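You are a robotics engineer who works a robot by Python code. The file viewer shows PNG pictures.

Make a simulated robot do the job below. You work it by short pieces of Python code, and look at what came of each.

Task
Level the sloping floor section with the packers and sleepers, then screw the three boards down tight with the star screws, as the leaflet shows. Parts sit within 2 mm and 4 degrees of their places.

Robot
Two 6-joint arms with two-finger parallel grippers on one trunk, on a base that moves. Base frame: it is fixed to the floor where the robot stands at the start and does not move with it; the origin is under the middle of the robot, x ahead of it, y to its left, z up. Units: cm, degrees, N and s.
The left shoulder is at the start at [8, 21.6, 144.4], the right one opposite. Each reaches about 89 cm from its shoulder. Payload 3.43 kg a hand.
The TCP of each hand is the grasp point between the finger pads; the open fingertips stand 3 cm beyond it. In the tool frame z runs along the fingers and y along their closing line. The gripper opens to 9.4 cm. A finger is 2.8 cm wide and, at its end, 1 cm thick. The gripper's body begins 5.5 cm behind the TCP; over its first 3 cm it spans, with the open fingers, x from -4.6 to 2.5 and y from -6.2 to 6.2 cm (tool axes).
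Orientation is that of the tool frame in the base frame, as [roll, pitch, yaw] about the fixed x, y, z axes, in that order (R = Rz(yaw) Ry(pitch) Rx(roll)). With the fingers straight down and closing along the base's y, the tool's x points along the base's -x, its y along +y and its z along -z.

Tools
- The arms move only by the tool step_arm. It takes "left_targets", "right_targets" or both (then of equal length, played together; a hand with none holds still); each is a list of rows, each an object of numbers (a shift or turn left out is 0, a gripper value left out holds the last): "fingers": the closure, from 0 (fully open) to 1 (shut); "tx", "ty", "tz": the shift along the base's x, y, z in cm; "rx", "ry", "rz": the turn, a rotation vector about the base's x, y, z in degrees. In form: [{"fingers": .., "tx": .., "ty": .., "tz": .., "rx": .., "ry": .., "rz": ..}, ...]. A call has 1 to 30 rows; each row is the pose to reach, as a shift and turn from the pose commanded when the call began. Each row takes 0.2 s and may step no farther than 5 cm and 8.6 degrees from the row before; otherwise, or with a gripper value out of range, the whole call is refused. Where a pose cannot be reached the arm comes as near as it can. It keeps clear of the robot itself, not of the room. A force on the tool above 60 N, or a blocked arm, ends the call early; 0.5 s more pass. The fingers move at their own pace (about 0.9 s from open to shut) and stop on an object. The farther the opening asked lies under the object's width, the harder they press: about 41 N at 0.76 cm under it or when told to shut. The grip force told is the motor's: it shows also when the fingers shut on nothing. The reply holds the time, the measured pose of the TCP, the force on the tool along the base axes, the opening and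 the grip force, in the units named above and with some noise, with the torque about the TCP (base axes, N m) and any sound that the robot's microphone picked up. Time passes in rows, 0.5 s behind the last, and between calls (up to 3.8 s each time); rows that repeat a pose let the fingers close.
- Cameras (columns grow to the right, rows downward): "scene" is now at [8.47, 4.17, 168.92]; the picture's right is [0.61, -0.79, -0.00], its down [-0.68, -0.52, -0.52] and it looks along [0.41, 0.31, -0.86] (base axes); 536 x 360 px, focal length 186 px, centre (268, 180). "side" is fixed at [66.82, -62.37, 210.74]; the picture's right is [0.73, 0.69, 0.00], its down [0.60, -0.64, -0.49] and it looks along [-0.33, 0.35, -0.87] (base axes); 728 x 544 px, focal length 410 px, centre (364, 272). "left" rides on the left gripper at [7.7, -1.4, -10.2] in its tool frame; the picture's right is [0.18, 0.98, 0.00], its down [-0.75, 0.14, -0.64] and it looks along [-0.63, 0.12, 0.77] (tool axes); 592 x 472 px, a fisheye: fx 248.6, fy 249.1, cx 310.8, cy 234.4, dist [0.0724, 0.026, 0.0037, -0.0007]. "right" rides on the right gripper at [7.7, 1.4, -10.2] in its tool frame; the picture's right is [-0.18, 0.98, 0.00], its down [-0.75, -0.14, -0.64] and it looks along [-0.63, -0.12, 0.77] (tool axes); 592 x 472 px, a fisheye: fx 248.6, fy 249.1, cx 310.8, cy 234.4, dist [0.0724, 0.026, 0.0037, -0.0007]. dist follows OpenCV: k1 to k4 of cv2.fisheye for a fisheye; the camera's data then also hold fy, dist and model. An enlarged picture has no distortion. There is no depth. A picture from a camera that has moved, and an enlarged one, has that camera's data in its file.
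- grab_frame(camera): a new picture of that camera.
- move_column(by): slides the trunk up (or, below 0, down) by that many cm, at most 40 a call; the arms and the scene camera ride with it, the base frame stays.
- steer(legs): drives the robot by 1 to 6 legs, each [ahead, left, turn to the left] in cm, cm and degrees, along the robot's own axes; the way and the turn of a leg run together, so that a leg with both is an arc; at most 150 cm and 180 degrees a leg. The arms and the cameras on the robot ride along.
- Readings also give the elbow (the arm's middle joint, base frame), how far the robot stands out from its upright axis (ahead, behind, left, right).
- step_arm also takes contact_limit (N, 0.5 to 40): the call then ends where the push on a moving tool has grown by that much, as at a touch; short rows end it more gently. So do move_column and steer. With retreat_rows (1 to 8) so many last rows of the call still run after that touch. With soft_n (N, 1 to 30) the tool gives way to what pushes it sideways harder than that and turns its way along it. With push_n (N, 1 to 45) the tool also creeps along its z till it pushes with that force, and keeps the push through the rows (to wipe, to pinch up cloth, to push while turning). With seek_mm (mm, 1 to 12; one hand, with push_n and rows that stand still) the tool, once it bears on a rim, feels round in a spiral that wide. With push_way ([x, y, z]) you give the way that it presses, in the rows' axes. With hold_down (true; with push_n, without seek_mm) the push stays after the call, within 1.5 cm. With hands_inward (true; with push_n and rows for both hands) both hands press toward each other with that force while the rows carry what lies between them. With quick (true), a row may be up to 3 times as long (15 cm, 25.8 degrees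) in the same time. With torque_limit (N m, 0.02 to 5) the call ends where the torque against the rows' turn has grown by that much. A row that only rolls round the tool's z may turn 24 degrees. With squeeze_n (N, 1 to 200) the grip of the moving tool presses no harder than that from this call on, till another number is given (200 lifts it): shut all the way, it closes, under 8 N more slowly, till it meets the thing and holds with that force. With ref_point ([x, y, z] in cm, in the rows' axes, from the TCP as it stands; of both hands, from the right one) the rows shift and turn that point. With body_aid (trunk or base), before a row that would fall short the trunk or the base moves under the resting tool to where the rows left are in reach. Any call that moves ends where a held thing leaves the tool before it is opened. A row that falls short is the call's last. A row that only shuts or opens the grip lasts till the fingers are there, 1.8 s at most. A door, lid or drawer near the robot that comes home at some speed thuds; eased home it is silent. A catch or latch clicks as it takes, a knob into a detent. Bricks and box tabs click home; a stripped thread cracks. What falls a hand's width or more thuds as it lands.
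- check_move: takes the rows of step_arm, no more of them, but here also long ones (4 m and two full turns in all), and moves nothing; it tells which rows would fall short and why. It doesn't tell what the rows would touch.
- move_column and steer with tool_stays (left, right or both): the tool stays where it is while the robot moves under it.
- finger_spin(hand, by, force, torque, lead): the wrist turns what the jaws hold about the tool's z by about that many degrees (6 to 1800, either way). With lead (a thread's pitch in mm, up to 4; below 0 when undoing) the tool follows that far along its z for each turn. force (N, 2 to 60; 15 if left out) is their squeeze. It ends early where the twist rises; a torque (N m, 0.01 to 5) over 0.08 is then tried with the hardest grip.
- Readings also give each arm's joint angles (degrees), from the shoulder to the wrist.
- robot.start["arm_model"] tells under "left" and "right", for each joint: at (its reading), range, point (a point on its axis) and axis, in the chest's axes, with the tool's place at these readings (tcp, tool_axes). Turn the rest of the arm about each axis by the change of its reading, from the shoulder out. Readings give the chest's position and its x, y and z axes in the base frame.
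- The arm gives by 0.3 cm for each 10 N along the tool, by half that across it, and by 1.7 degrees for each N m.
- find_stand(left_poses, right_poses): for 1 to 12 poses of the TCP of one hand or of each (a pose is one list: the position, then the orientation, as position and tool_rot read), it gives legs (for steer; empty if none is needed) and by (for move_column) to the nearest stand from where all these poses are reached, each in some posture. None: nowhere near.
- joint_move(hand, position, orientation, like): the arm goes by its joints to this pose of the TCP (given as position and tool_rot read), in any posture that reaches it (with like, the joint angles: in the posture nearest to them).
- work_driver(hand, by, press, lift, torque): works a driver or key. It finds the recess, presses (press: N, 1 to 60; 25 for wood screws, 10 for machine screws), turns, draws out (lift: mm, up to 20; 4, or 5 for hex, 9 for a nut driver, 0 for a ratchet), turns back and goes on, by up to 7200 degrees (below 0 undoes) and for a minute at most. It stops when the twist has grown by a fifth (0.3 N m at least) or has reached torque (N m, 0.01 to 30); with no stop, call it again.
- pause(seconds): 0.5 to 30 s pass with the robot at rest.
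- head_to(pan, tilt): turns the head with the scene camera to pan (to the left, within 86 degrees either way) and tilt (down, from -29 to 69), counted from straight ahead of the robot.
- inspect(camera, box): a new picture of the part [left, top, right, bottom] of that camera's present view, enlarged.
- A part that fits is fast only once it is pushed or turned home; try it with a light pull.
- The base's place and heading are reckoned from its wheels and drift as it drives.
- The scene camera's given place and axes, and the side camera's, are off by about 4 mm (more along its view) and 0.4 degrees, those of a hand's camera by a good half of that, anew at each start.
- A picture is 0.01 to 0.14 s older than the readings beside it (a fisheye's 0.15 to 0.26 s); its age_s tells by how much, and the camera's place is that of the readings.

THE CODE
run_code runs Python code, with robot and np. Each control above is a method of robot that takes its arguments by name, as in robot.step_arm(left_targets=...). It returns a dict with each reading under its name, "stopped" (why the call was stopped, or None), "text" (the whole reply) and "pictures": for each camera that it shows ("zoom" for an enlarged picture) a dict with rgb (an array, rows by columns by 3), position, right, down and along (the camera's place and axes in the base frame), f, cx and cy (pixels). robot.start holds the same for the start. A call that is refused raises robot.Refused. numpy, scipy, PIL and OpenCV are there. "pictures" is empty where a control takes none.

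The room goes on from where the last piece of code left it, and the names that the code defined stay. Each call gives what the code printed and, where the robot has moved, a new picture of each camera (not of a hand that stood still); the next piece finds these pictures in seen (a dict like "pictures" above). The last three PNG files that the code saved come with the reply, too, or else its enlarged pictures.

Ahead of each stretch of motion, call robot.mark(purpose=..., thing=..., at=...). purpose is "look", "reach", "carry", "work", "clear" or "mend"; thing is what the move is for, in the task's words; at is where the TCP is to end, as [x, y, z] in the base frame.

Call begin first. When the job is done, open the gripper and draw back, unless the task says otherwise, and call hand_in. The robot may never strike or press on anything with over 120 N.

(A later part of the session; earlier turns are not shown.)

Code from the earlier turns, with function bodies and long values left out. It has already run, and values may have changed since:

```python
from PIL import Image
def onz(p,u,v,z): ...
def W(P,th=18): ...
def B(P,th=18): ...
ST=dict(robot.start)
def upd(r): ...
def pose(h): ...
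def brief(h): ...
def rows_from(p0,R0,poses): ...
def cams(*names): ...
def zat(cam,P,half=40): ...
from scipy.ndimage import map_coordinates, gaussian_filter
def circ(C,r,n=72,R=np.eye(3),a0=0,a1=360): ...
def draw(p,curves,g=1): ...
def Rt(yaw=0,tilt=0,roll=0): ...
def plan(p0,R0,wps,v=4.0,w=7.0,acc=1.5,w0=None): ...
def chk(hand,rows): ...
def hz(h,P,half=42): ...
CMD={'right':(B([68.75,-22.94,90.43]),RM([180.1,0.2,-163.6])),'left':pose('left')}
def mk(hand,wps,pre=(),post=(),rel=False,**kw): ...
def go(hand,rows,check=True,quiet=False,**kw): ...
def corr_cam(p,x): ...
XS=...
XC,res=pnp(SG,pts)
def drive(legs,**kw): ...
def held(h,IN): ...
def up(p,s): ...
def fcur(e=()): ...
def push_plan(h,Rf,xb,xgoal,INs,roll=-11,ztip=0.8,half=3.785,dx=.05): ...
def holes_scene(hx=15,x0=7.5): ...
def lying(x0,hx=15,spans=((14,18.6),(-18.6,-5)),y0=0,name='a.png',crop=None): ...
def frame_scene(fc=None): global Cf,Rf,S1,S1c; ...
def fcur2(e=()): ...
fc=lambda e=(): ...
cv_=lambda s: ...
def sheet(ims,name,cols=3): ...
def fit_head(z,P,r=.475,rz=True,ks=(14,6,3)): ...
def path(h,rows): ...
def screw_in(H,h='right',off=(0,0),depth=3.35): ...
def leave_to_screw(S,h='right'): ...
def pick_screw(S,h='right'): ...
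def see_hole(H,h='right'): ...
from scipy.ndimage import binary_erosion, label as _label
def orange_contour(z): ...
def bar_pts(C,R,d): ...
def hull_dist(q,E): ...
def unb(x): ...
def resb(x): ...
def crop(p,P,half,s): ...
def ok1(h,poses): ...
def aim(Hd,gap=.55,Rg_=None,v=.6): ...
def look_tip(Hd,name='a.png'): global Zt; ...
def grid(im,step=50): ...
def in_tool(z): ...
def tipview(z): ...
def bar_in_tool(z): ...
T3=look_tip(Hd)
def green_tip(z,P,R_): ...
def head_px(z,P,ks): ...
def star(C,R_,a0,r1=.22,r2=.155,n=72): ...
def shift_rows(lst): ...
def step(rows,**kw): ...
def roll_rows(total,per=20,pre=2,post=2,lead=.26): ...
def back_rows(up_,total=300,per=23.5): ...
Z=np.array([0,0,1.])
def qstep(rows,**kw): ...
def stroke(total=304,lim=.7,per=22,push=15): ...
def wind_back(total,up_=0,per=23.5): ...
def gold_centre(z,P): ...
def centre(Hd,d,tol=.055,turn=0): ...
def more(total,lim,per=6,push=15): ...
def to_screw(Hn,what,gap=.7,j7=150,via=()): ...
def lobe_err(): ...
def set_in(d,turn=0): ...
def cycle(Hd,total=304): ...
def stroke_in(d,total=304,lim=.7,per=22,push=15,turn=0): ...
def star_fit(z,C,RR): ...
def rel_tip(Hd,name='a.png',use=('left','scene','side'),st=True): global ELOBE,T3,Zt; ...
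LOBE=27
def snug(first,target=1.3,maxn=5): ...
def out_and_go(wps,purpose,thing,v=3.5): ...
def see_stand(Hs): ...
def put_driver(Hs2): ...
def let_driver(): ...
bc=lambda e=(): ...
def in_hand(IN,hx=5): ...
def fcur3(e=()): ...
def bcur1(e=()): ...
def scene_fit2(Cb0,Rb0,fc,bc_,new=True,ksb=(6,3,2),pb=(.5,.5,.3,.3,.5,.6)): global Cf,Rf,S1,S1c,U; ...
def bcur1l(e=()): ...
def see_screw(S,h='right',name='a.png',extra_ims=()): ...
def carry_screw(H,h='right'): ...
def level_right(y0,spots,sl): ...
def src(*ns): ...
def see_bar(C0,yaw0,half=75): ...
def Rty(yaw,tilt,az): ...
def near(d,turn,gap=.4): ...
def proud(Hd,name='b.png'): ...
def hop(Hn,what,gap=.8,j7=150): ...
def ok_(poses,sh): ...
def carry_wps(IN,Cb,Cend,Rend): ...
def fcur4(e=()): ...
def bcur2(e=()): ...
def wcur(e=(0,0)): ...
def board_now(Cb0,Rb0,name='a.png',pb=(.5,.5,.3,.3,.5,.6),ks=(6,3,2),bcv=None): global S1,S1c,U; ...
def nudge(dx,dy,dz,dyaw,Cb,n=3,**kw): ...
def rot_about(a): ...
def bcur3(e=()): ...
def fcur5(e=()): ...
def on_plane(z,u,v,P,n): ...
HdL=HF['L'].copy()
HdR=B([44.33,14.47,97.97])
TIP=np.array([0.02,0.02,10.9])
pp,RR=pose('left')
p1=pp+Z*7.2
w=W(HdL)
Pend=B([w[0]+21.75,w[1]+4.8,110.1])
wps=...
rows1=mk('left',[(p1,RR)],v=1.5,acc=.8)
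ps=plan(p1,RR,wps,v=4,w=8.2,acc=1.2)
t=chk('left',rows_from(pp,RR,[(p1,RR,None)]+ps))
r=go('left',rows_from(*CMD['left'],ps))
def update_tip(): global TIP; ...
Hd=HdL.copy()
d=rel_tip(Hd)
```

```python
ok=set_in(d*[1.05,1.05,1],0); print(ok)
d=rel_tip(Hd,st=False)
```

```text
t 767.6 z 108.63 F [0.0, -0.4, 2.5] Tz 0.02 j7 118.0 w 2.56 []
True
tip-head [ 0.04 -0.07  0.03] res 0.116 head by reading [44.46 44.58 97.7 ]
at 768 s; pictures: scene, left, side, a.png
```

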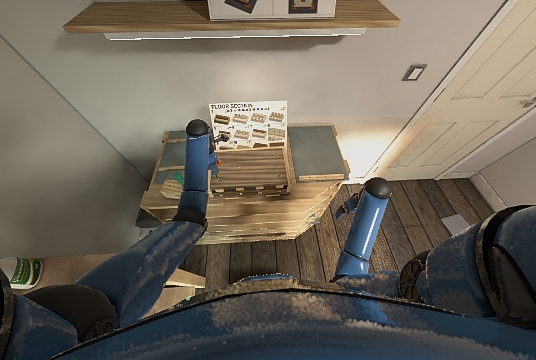

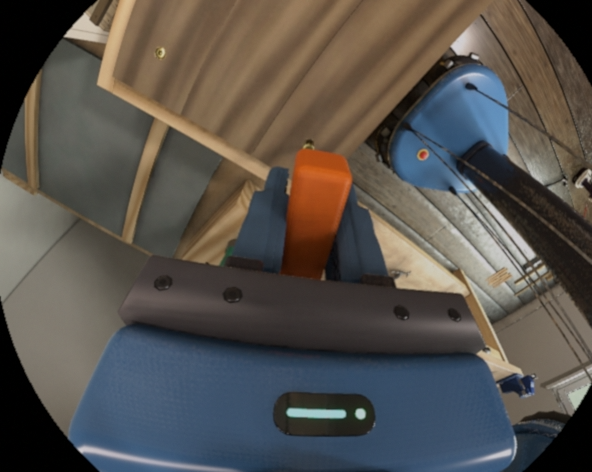

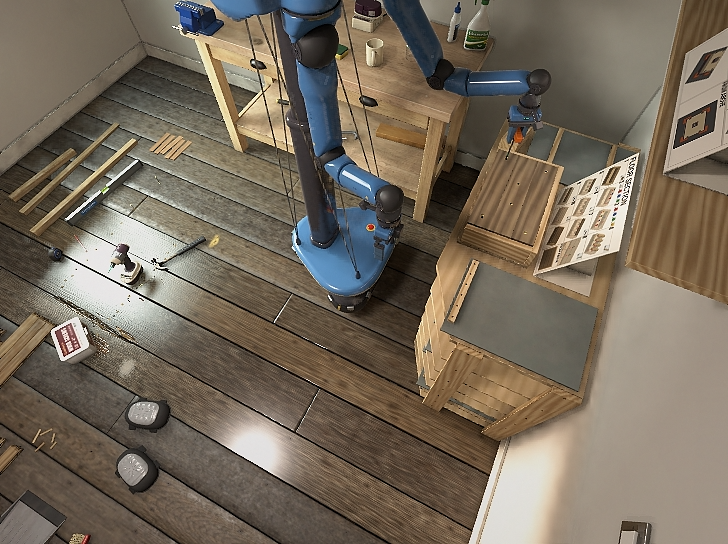

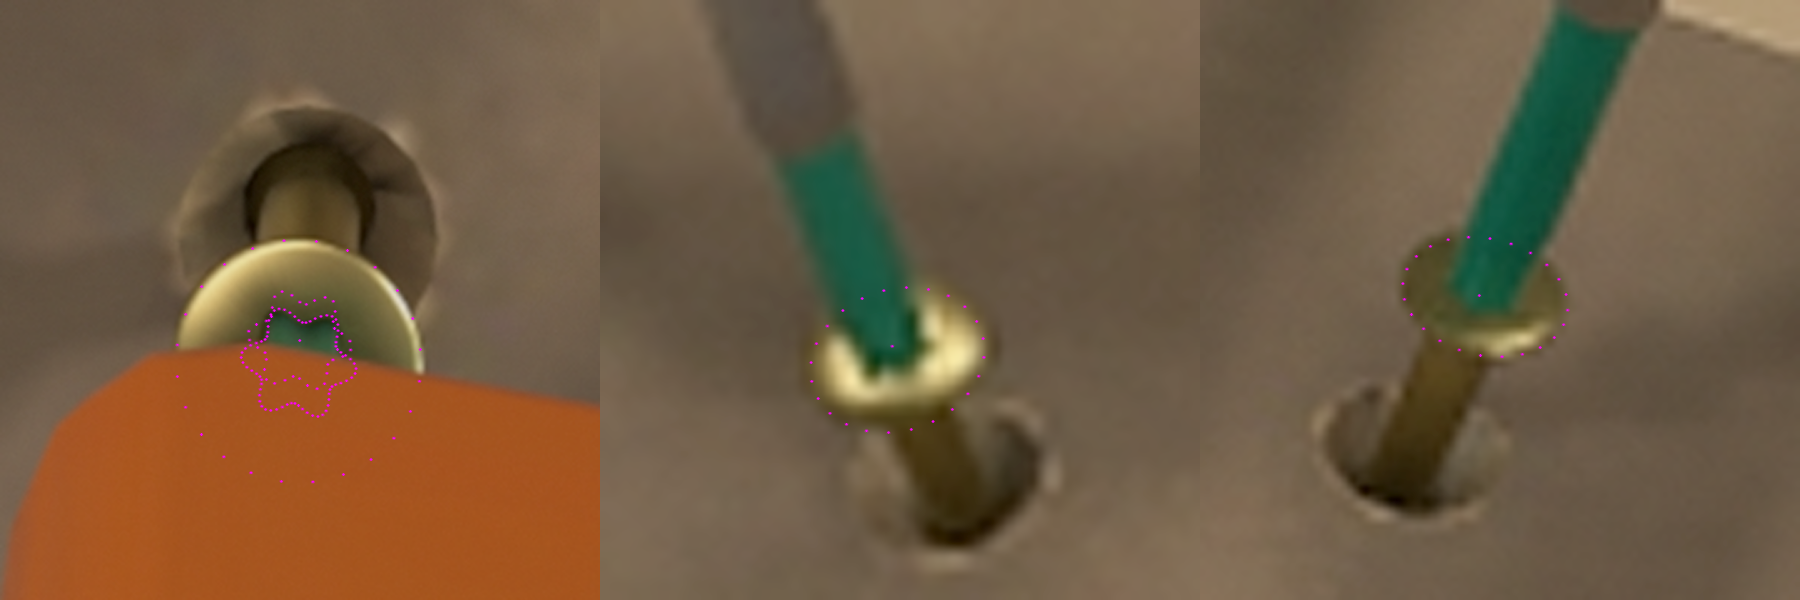

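```python
r=stroke(total=278,push=20,lim=.6); Hd=Hd-Z*.2-B([.1,0,0])
d=rel_tip(Hd,st=False)
```

```text
t 771.6 z 108.43 F [-1.3, 2.3, 18.8] Tz 0.16 j7 -159.7 w 2.56 []
tip-head [ 0.04  0.07 -0.08] res 0.087 head by reading [44.42 44.44 97.61]
at 772 s; pictures: scene, left, side, a.png
```

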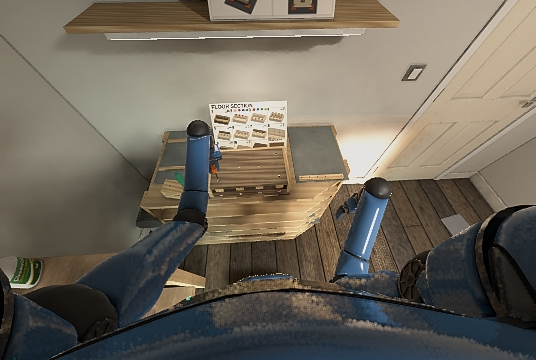

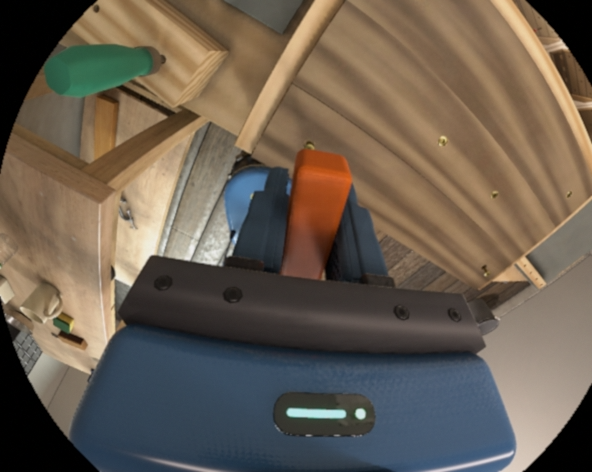

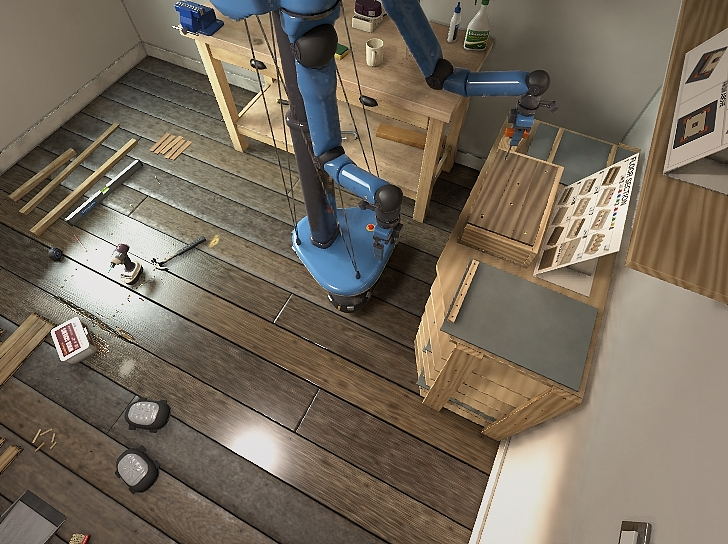

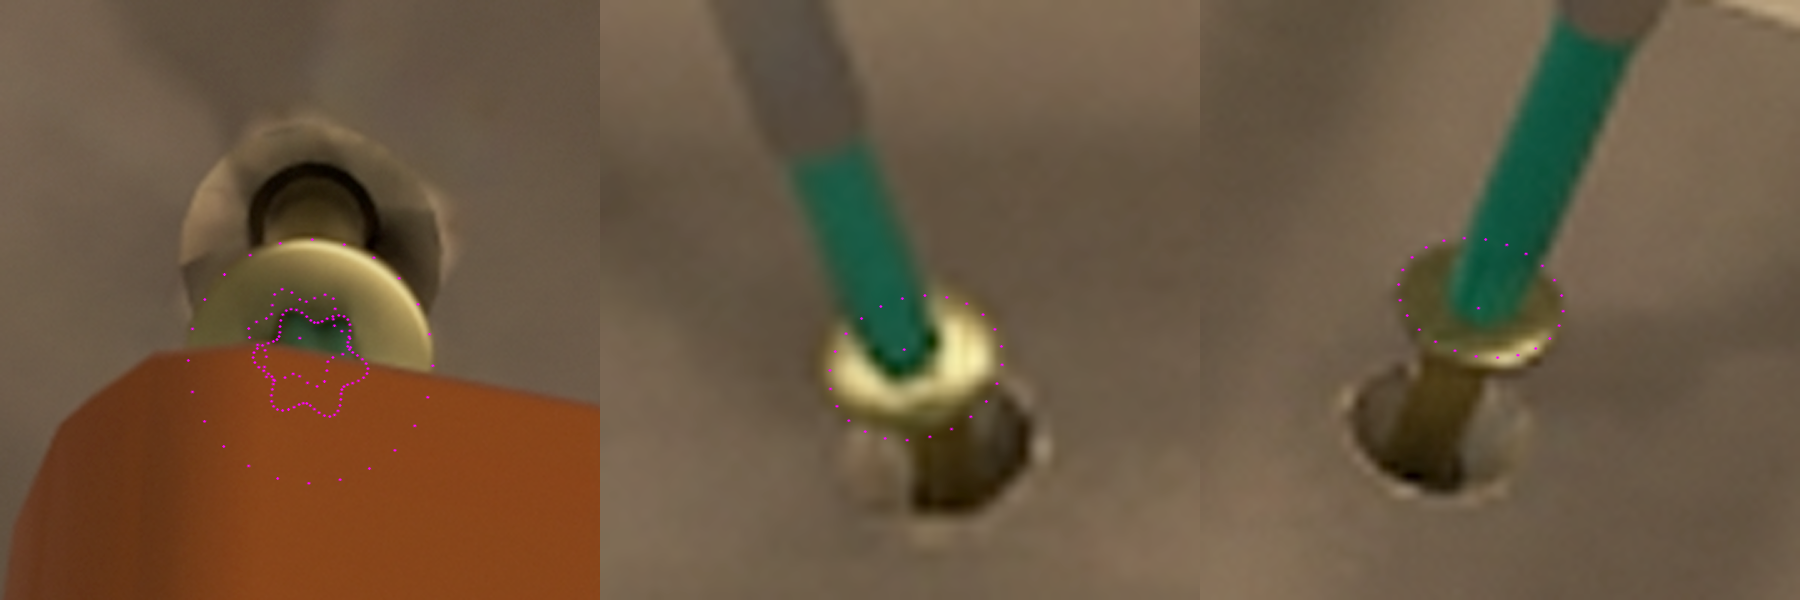

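```python
Hd=B([44.55,44.45,Hd[2]])
d,e=cycle(Hd)
```

```text
t 775.3 z 108.93 F [-0.6, -0.1, -0.9] Tz -0.01 j7 143.6 w 2.56 []
   tip in tool [-0.1   0.01 10.9 ] seen 61.0
tip-head [0.01 0.03 0.32] res 0.148 head by reading [44.35 44.42 97.71] lobe turn 1 score 2.86
   lobe turn 1.0 contrast 1.26
at 775 s; pictures: scene, left, side, a.png
```

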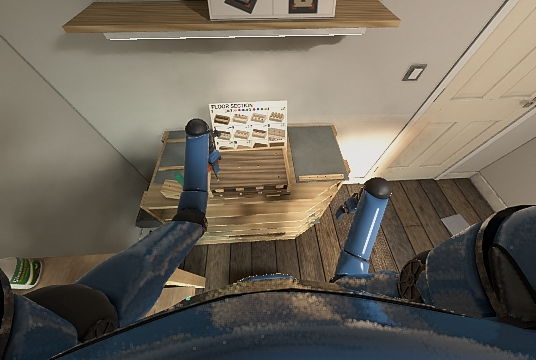

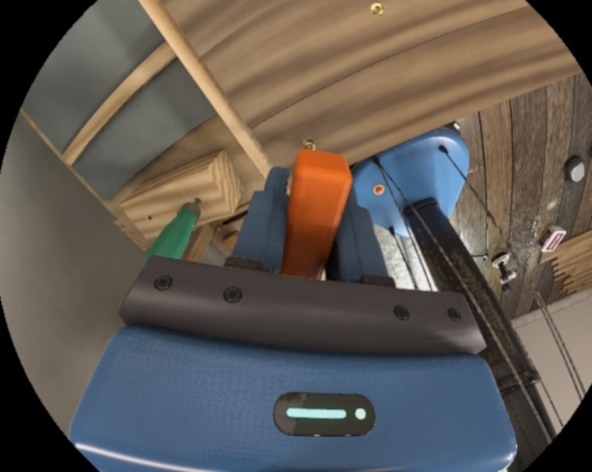

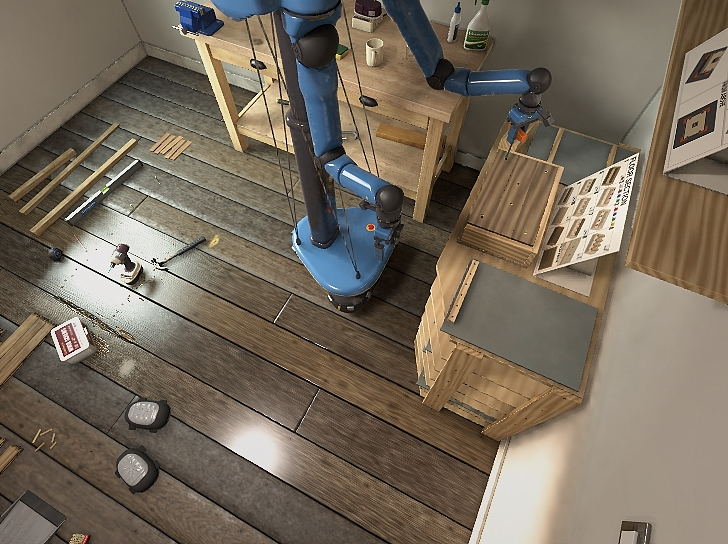

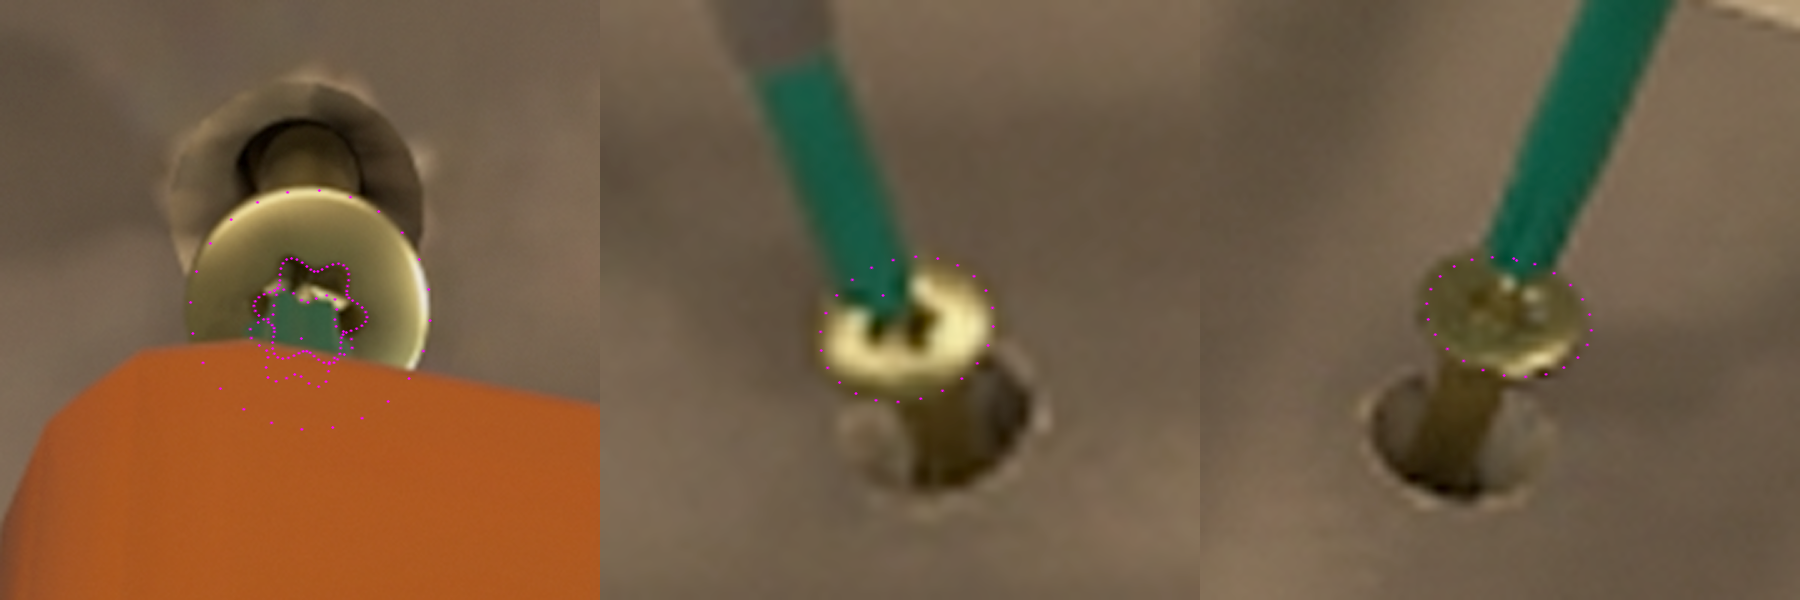

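```python
r=stroke_in(d,lim=.6,turn=e*.7); Hd=Hd-Z*.225
assert not r['stopped'] and ST['left_ft_torque'][2]<.5
d,e=cycle(Hd)
r=stroke_in(d,lim=.6,turn=e*.5); Hd=Hd-Z*.225
assert not r['stopped'] and ST['left_ft_torque'][2]<.5
d,e=cycle(Hd)
```

```text
t 779.8 z 108.17 F [-1.8, 2.2, 13.4] Tz 0.17 j7 -159.7 w 2.56 []
  t 783.6 z 108.92 F [0.2, -0.7, -0.9] Tz -0.01 j7 143.7 w 2.56 []
   tip in tool [-0.07  0.   10.9 ] seen 70.0
tip-head [ 0.09 -0.02  0.4 ] res 0.12 head by reading [44.39 44.34 97.62] lobe turn -12 score 0.66
   lobe turn 8.0 contrast 1.69
  t 788.1 z 107.87 F [-1.5, 2.5, 14.1] Tz 0.22 j7 -159.5 w 2.56 []
  t 791.7 z 108.52 F [-0.6, -0.1, -2.3] Tz -0.01 j7 143.7 w 2.56 []
   tip in tool [-0.08  0.02 10.9 ] seen 68.0
tip-head [-0.07 -0.04  0.42] res 0.044 head by reading [44.43 44.39 97.2 ] lobe turn 3 score 3.12
   lobe turn 6.0 contrast 1.25
at 792 s; pictures: scene, left, side, a.png
```

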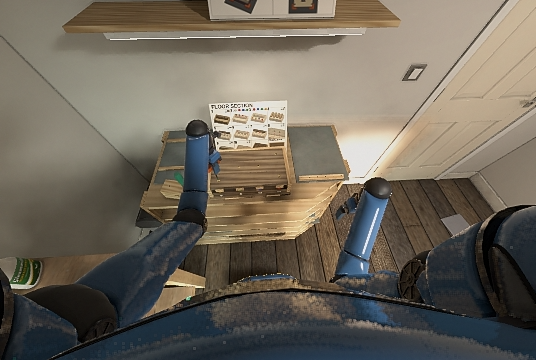

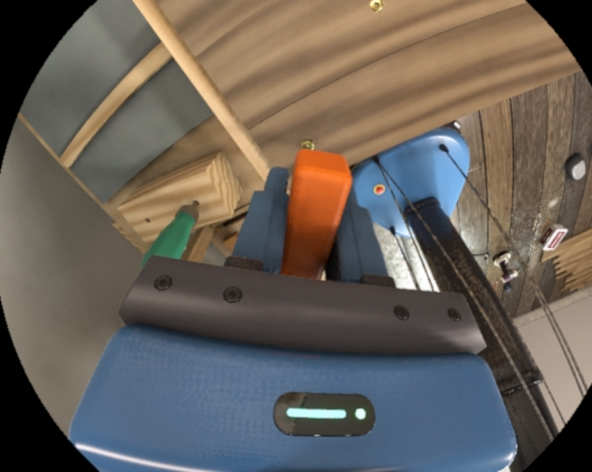

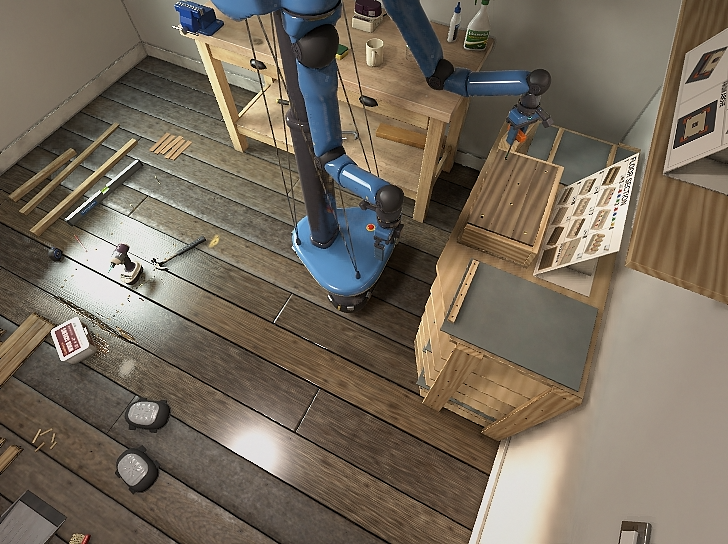

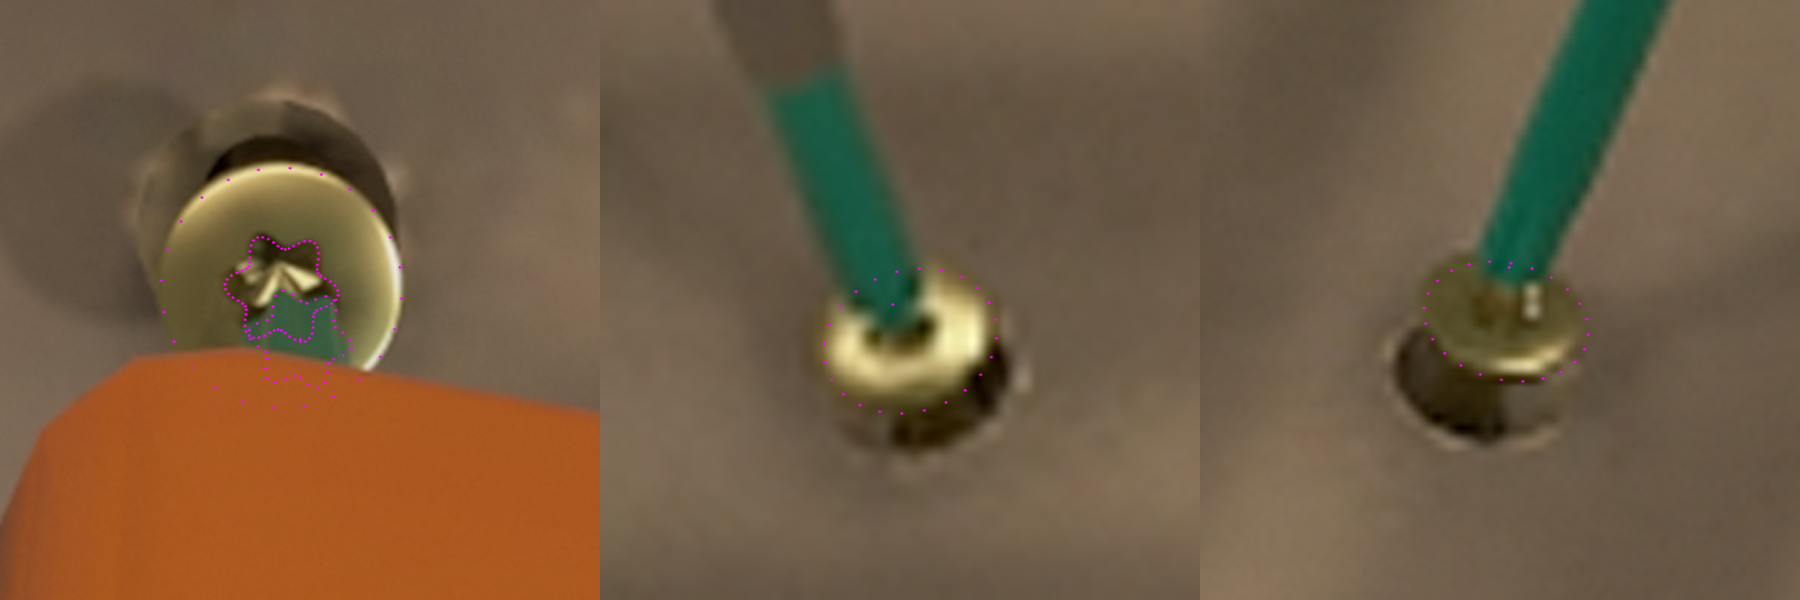

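```python
r=stroke_in(d,lim=.6,turn=3); Hd=Hd-Z*.225
assert not r['stopped'] and ST['left_ft_torque'][2]<.5
d,e=cycle(Hd); proud(Hd)
```

```text
t 796.2 z 107.68 F [-1.9, 0.5, 13.7] Tz 0.31 j7 -159.5 w 2.56 []
  t 799.8 z 108.29 F [-0.5, 0.3, -1.0] Tz -0.01 j7 143.7 w 2.56 []
   tip in tool [-0.06  0.01 10.9 ] seen 75.0
tip-head [0.01 0.03 0.45] res 0.027 head by reading [44.38 44.44 96.94] lobe turn 2 score 3.15
   lobe turn 6.0 contrast 1.19
at 800 s; pictures: scene, side, a.png, b.png
```

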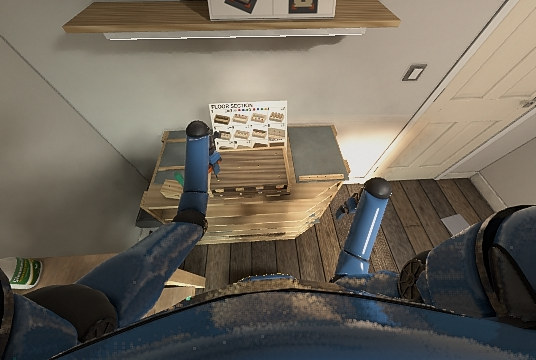

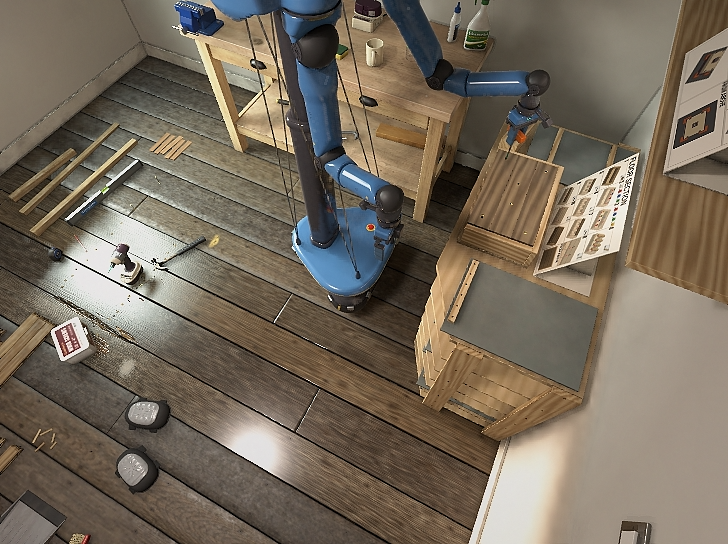

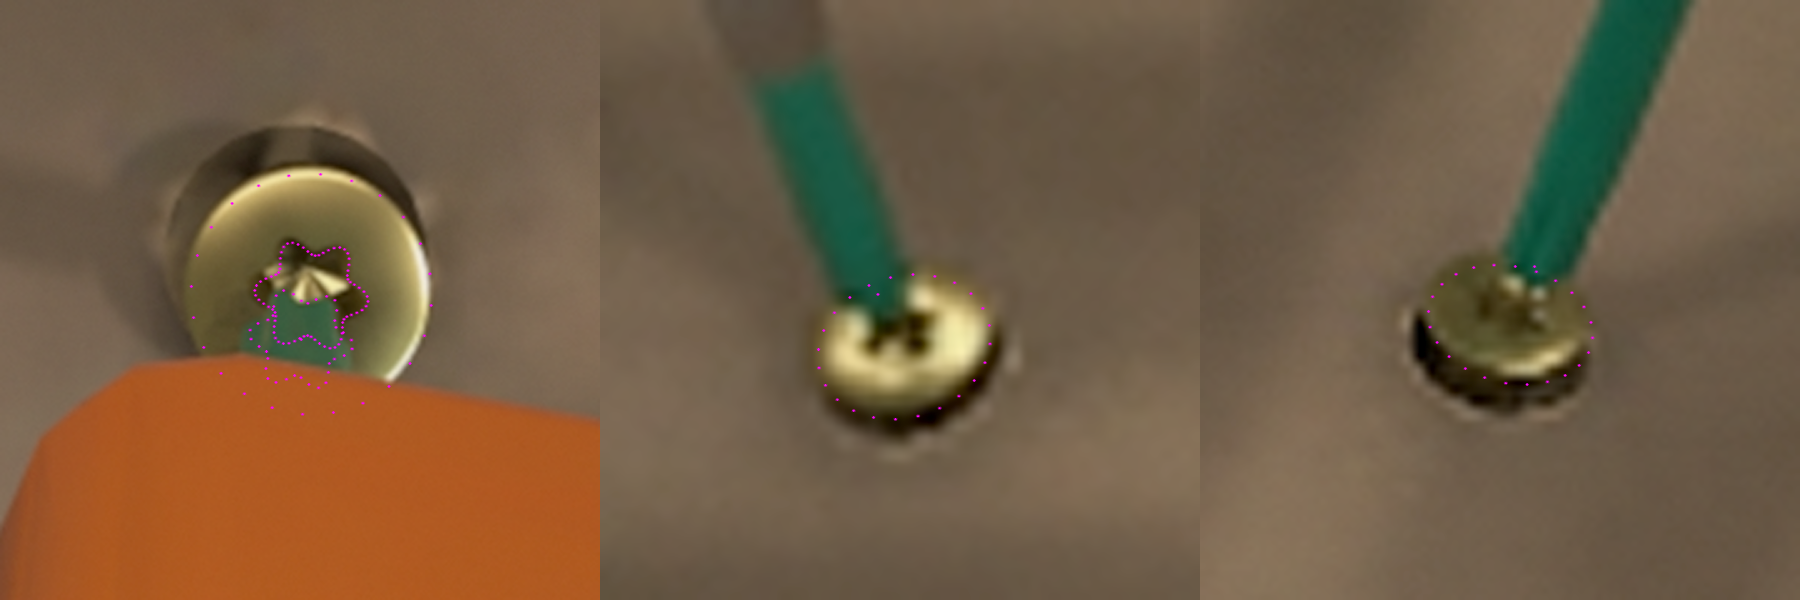

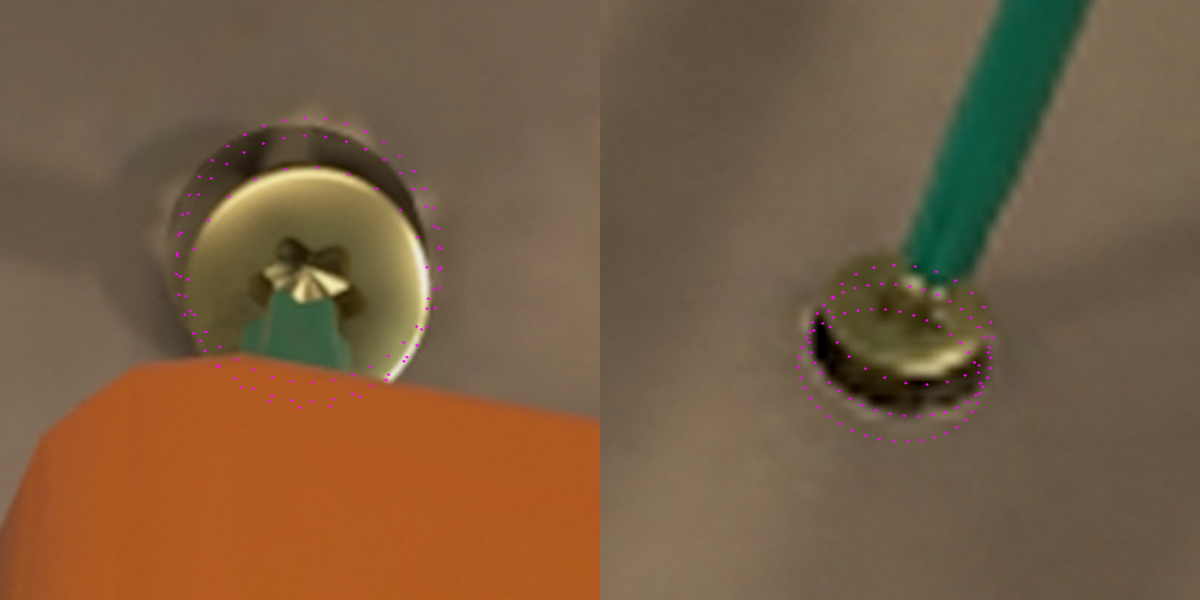

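```python
r=stroke_in(d,lim=.6,turn=2); Hd=Hd-Z*.225
assert ST['left_ft_torque'][2]<.6
d,e=cycle(Hd,304)
```

```text
t 804.2 z 107.49 F [-2.0, 1.3, 14.0] Tz 0.37 j7 -159.4 w 2.56 []
  t 808.2 z 107.91 F [0.5, -0.9, -0.1] Tz -0.03 j7 143.6 w 2.56 []
   tip in tool [-0.06  0.03 10.9 ] seen 76.0
tip-head [0.04 0.02 0.42] res 0.054 head by reading [44.58 44.48 96.59] lobe turn -1 score 2.89
   lobe turn 3.0 contrast 1.28
at 808 s; pictures: scene, side, a.png
```

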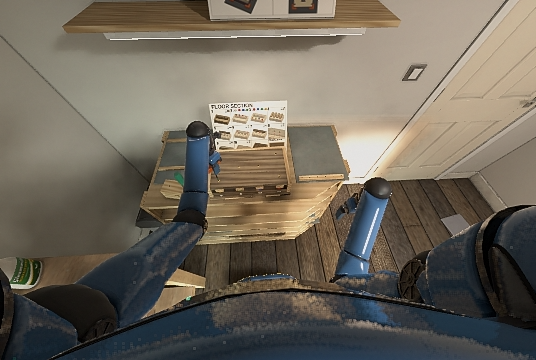

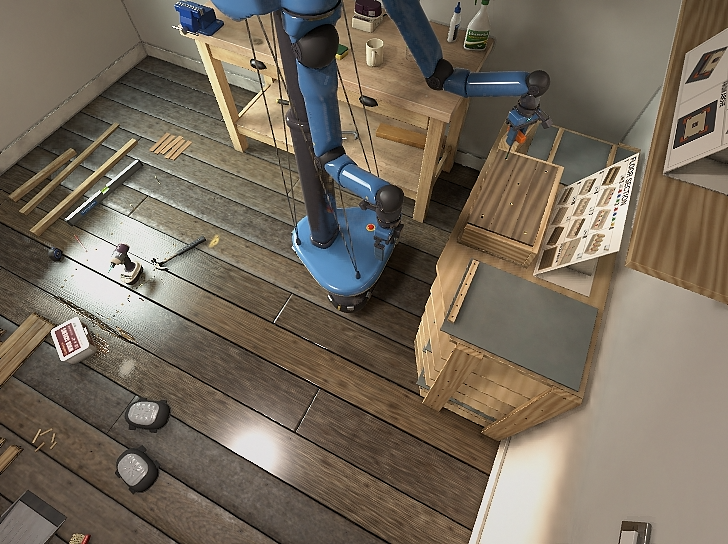

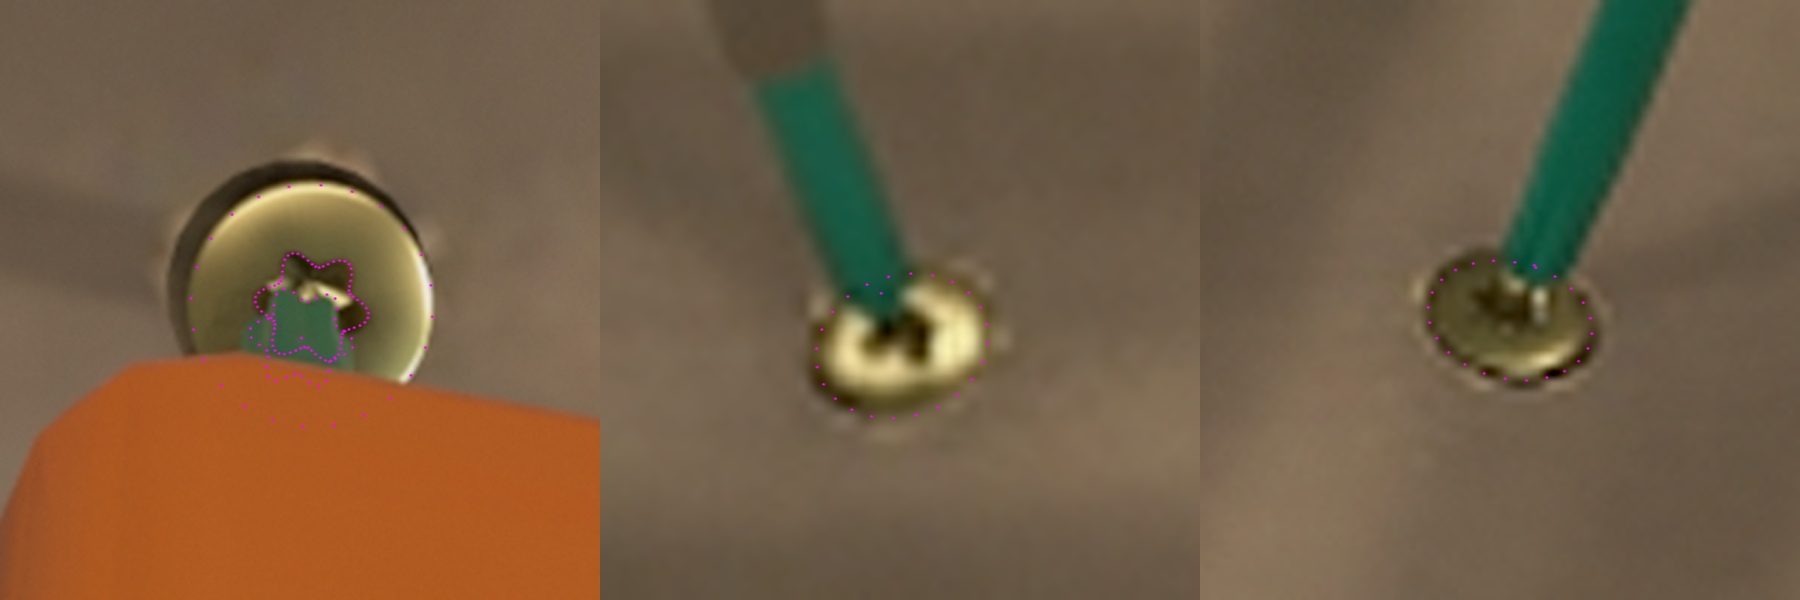

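```python
r=stroke_in(d,total=148,lim=.62,per=6,turn=0); print(r['stopped'])
if not r['stopped'] and ST['left_ft_torque'][2]<.7: r=more(110,.3,per=5)
```

```text
t 814.6 z 107.37 F [-1.8, 0.5, 12.7] Tz 0.43 j7 -3.0 w 2.56 []
None
  t 816.2 z 107.28 F [-1.6, -0.7, 3.1] Tz 0.0 j7 -24.5 w 2.56 ['stopped in row 6 (left hand): the torque grew by the amount asked; the commanded pose is now the measured one']
    stopped in row 6 (left hand): the torque grew by the amount asked; the commanded pose is now the measured one
at 816 s; pictures: scene, left, side
```

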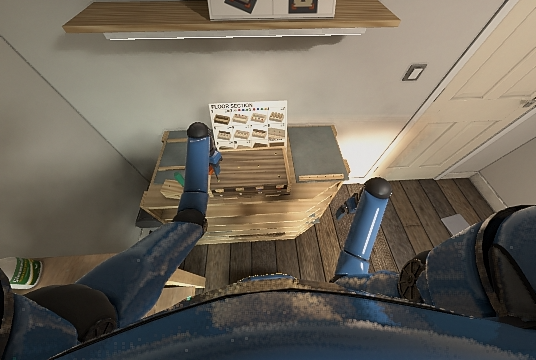

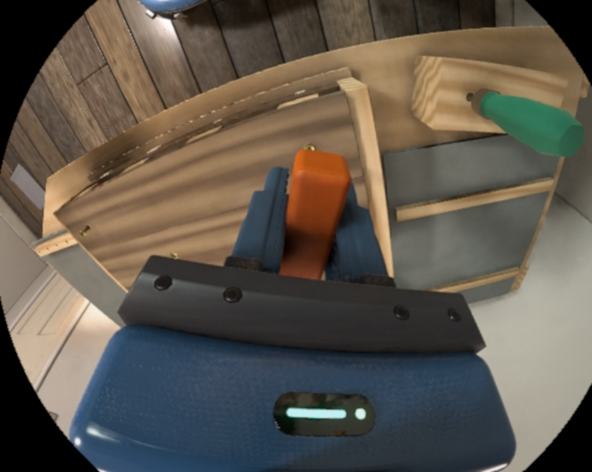

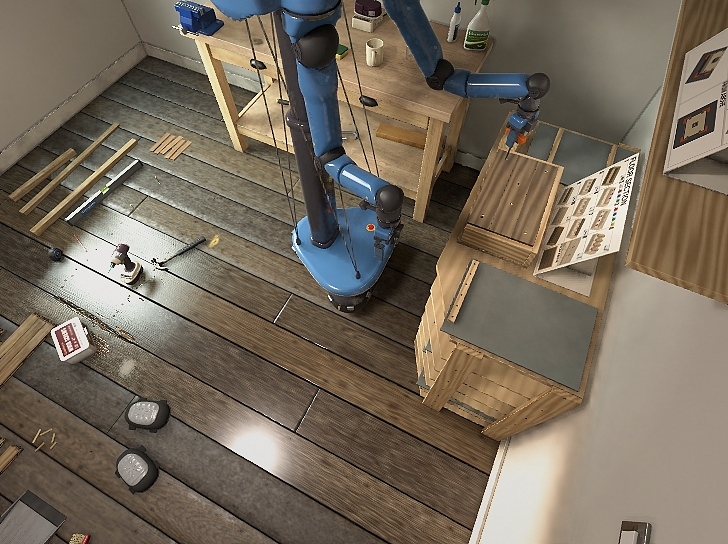

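```python
print(snug(18))
d=rel_tip(Hd-Z*.14,st=False)
```

```text
t 817.9 z 107.25 F [-1.2, -2.3, 14.3] Tz 1.37 j7 -40.0 w 2.59 []
[(18, 1.37)]
tip-head [ 0.04 -0.01  0.02] res 0.082 head by reading [44.51 44.48 96.33]
at 818 s; pictures: scene, left, side, a.png
```

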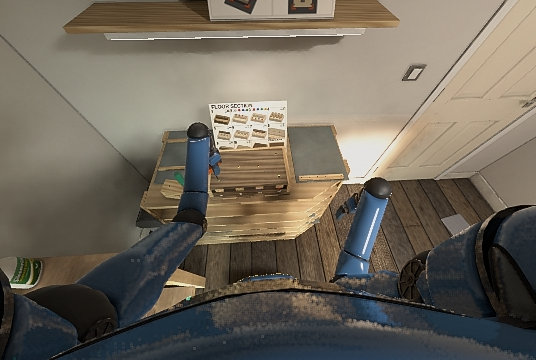

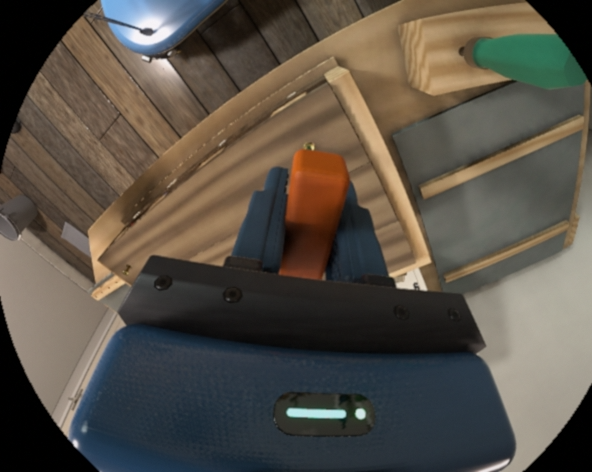

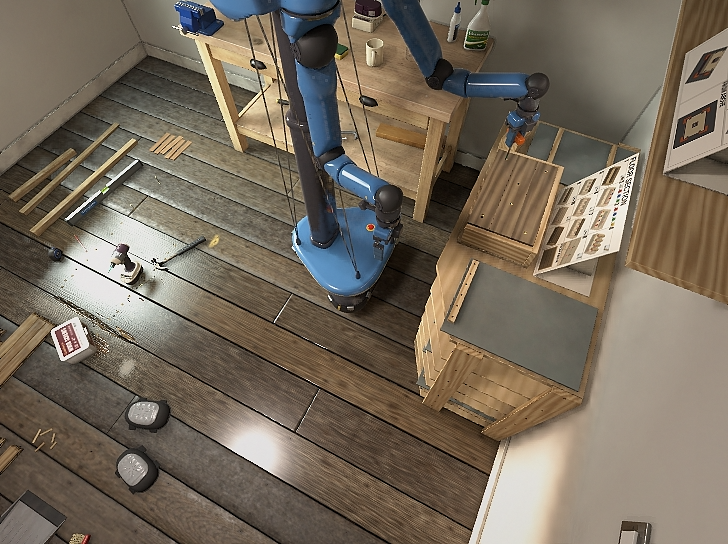

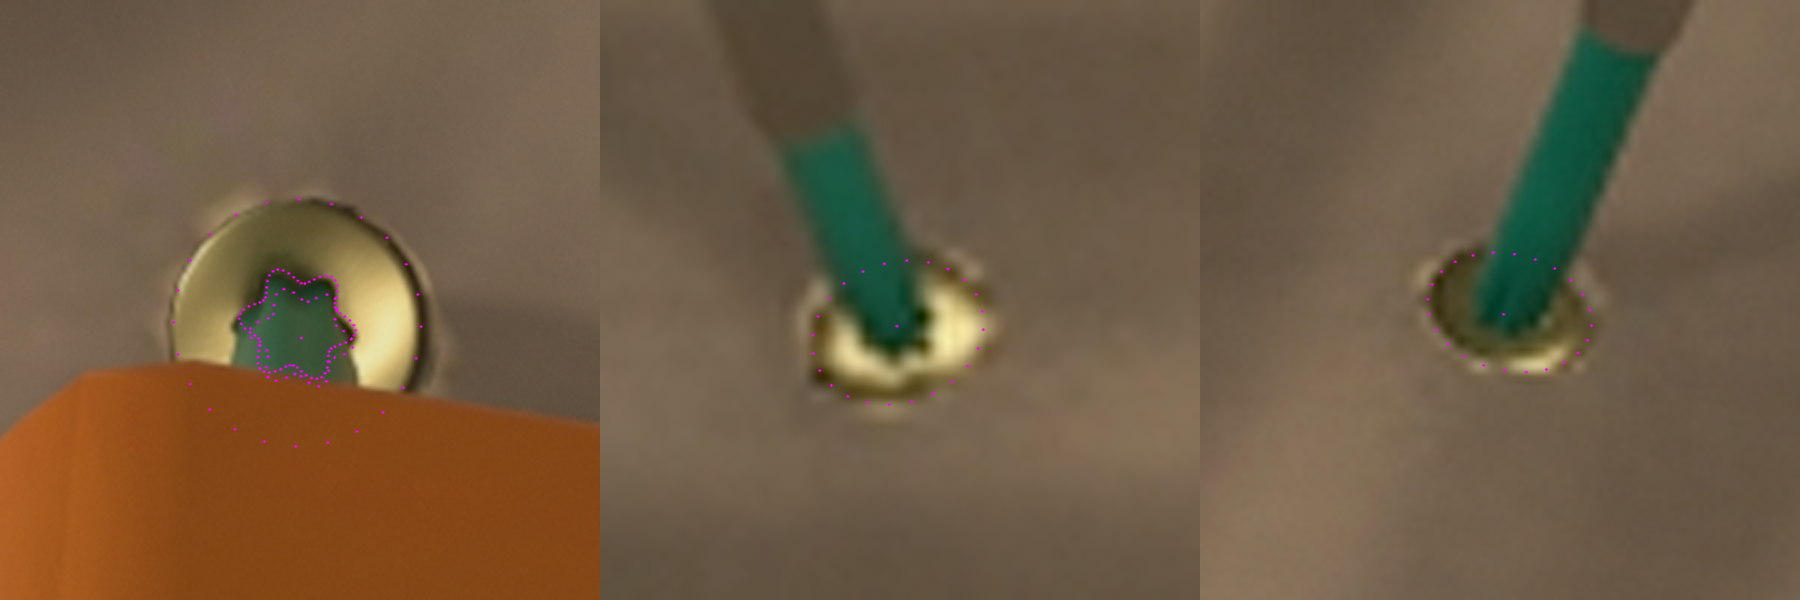

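```python
TIP=np.array([TIP[0],TIP[1],10.8])
cams('scene','side')
a=crop(corr_cam(zat('scene',HdR,20),XC),HdR,45,6.6); b=crop(corr_cam(zat('side',HdR,25),XS),HdR,75,4)
Ca=gold_centre(a,HdR); Cb=gold_centre(b,HdR); print(W(Ca),W(Cb))
Hd=(Ca+Cb)/2+B([-.08,0,0])
assert np.linalg.norm(Hd-HdR)<.5
hop(Hd,"the front board's right screw",gap=.9,j7=160)
update_tip(); d=rel_tip(Hd)
```

```text
[44.14 14.52 97.97] [44.44 14.57 97.97]
26 rows; turn 174 0
  t 823.2 z 109.69 F [-0.2, 1.0, -1.3] Tz 0.01 j7 160.4 w 2.56 []
   tip in tool [ 0.1  -0.01 10.8 ] seen 117.0
tip-head [0.19 0.04 0.99] res 0.149 head by reading [44.13 14.61 97.9 ] lobe turn 4 score 2.22
at 823 s; pictures: scene, left, side, a.png
```

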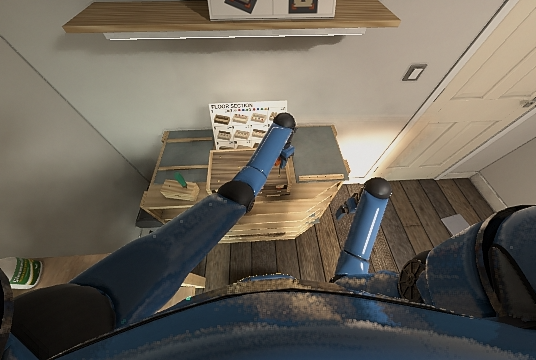

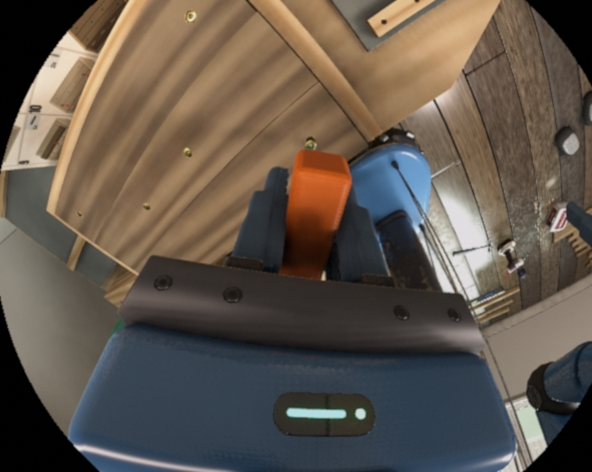

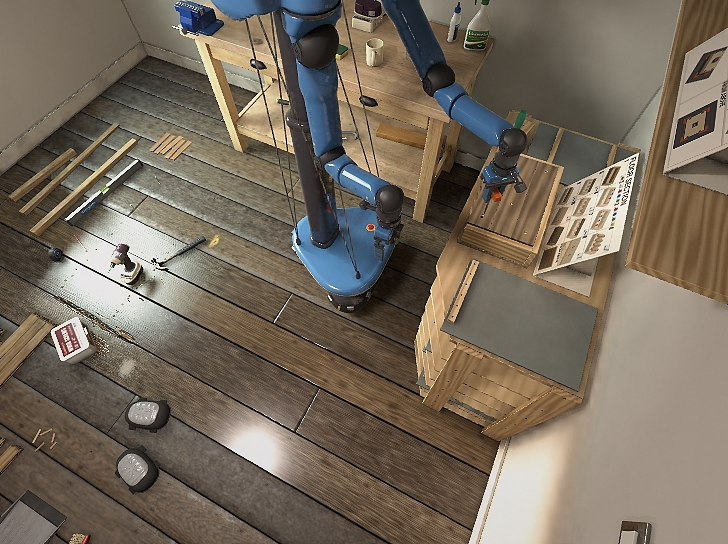

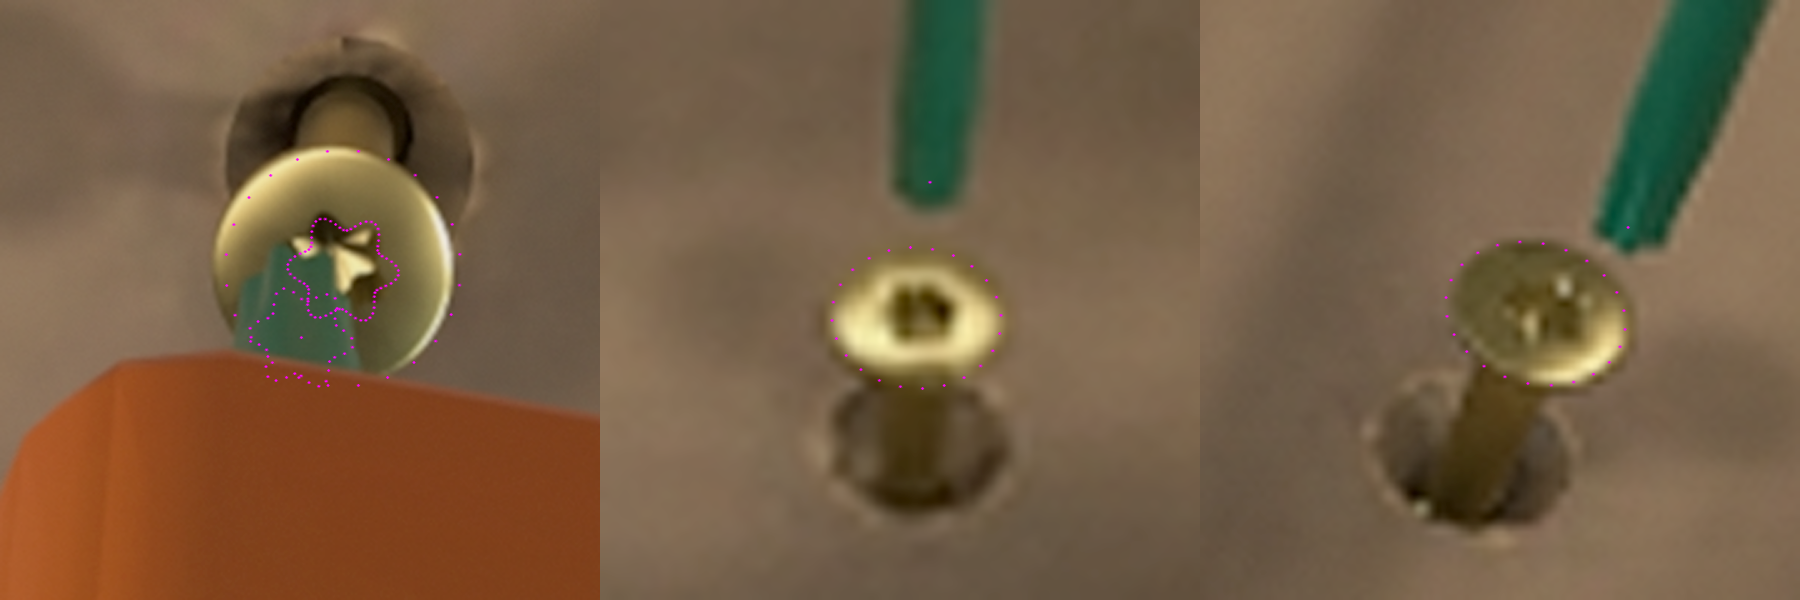

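```python
TIP=np.array([.1,-.01,10.8]); update_tip()
d=rel_tip(Hd,st=False); e=lobe_err()
z=T3[0]; pp,RR=pose('left'); C=gold_centre(z,np.r_[(pp+RR@TIP)[:2],Hd[2]])
Image.fromarray(draw(up(z,1.5),[star(C,RR,LOBE-e),circ(C,.465,40)],.8)).save('b.png')
```

```text
tip in tool [ 0.1  -0.01 10.8 ] seen 117.0
tip-head [ 0.24 -0.05  0.93] res 0.052 head by reading [44.2  14.59 97.97] 
   lobe turn -15.0 contrast 1.33
at 823 s; pictures: a.png, b.png
```

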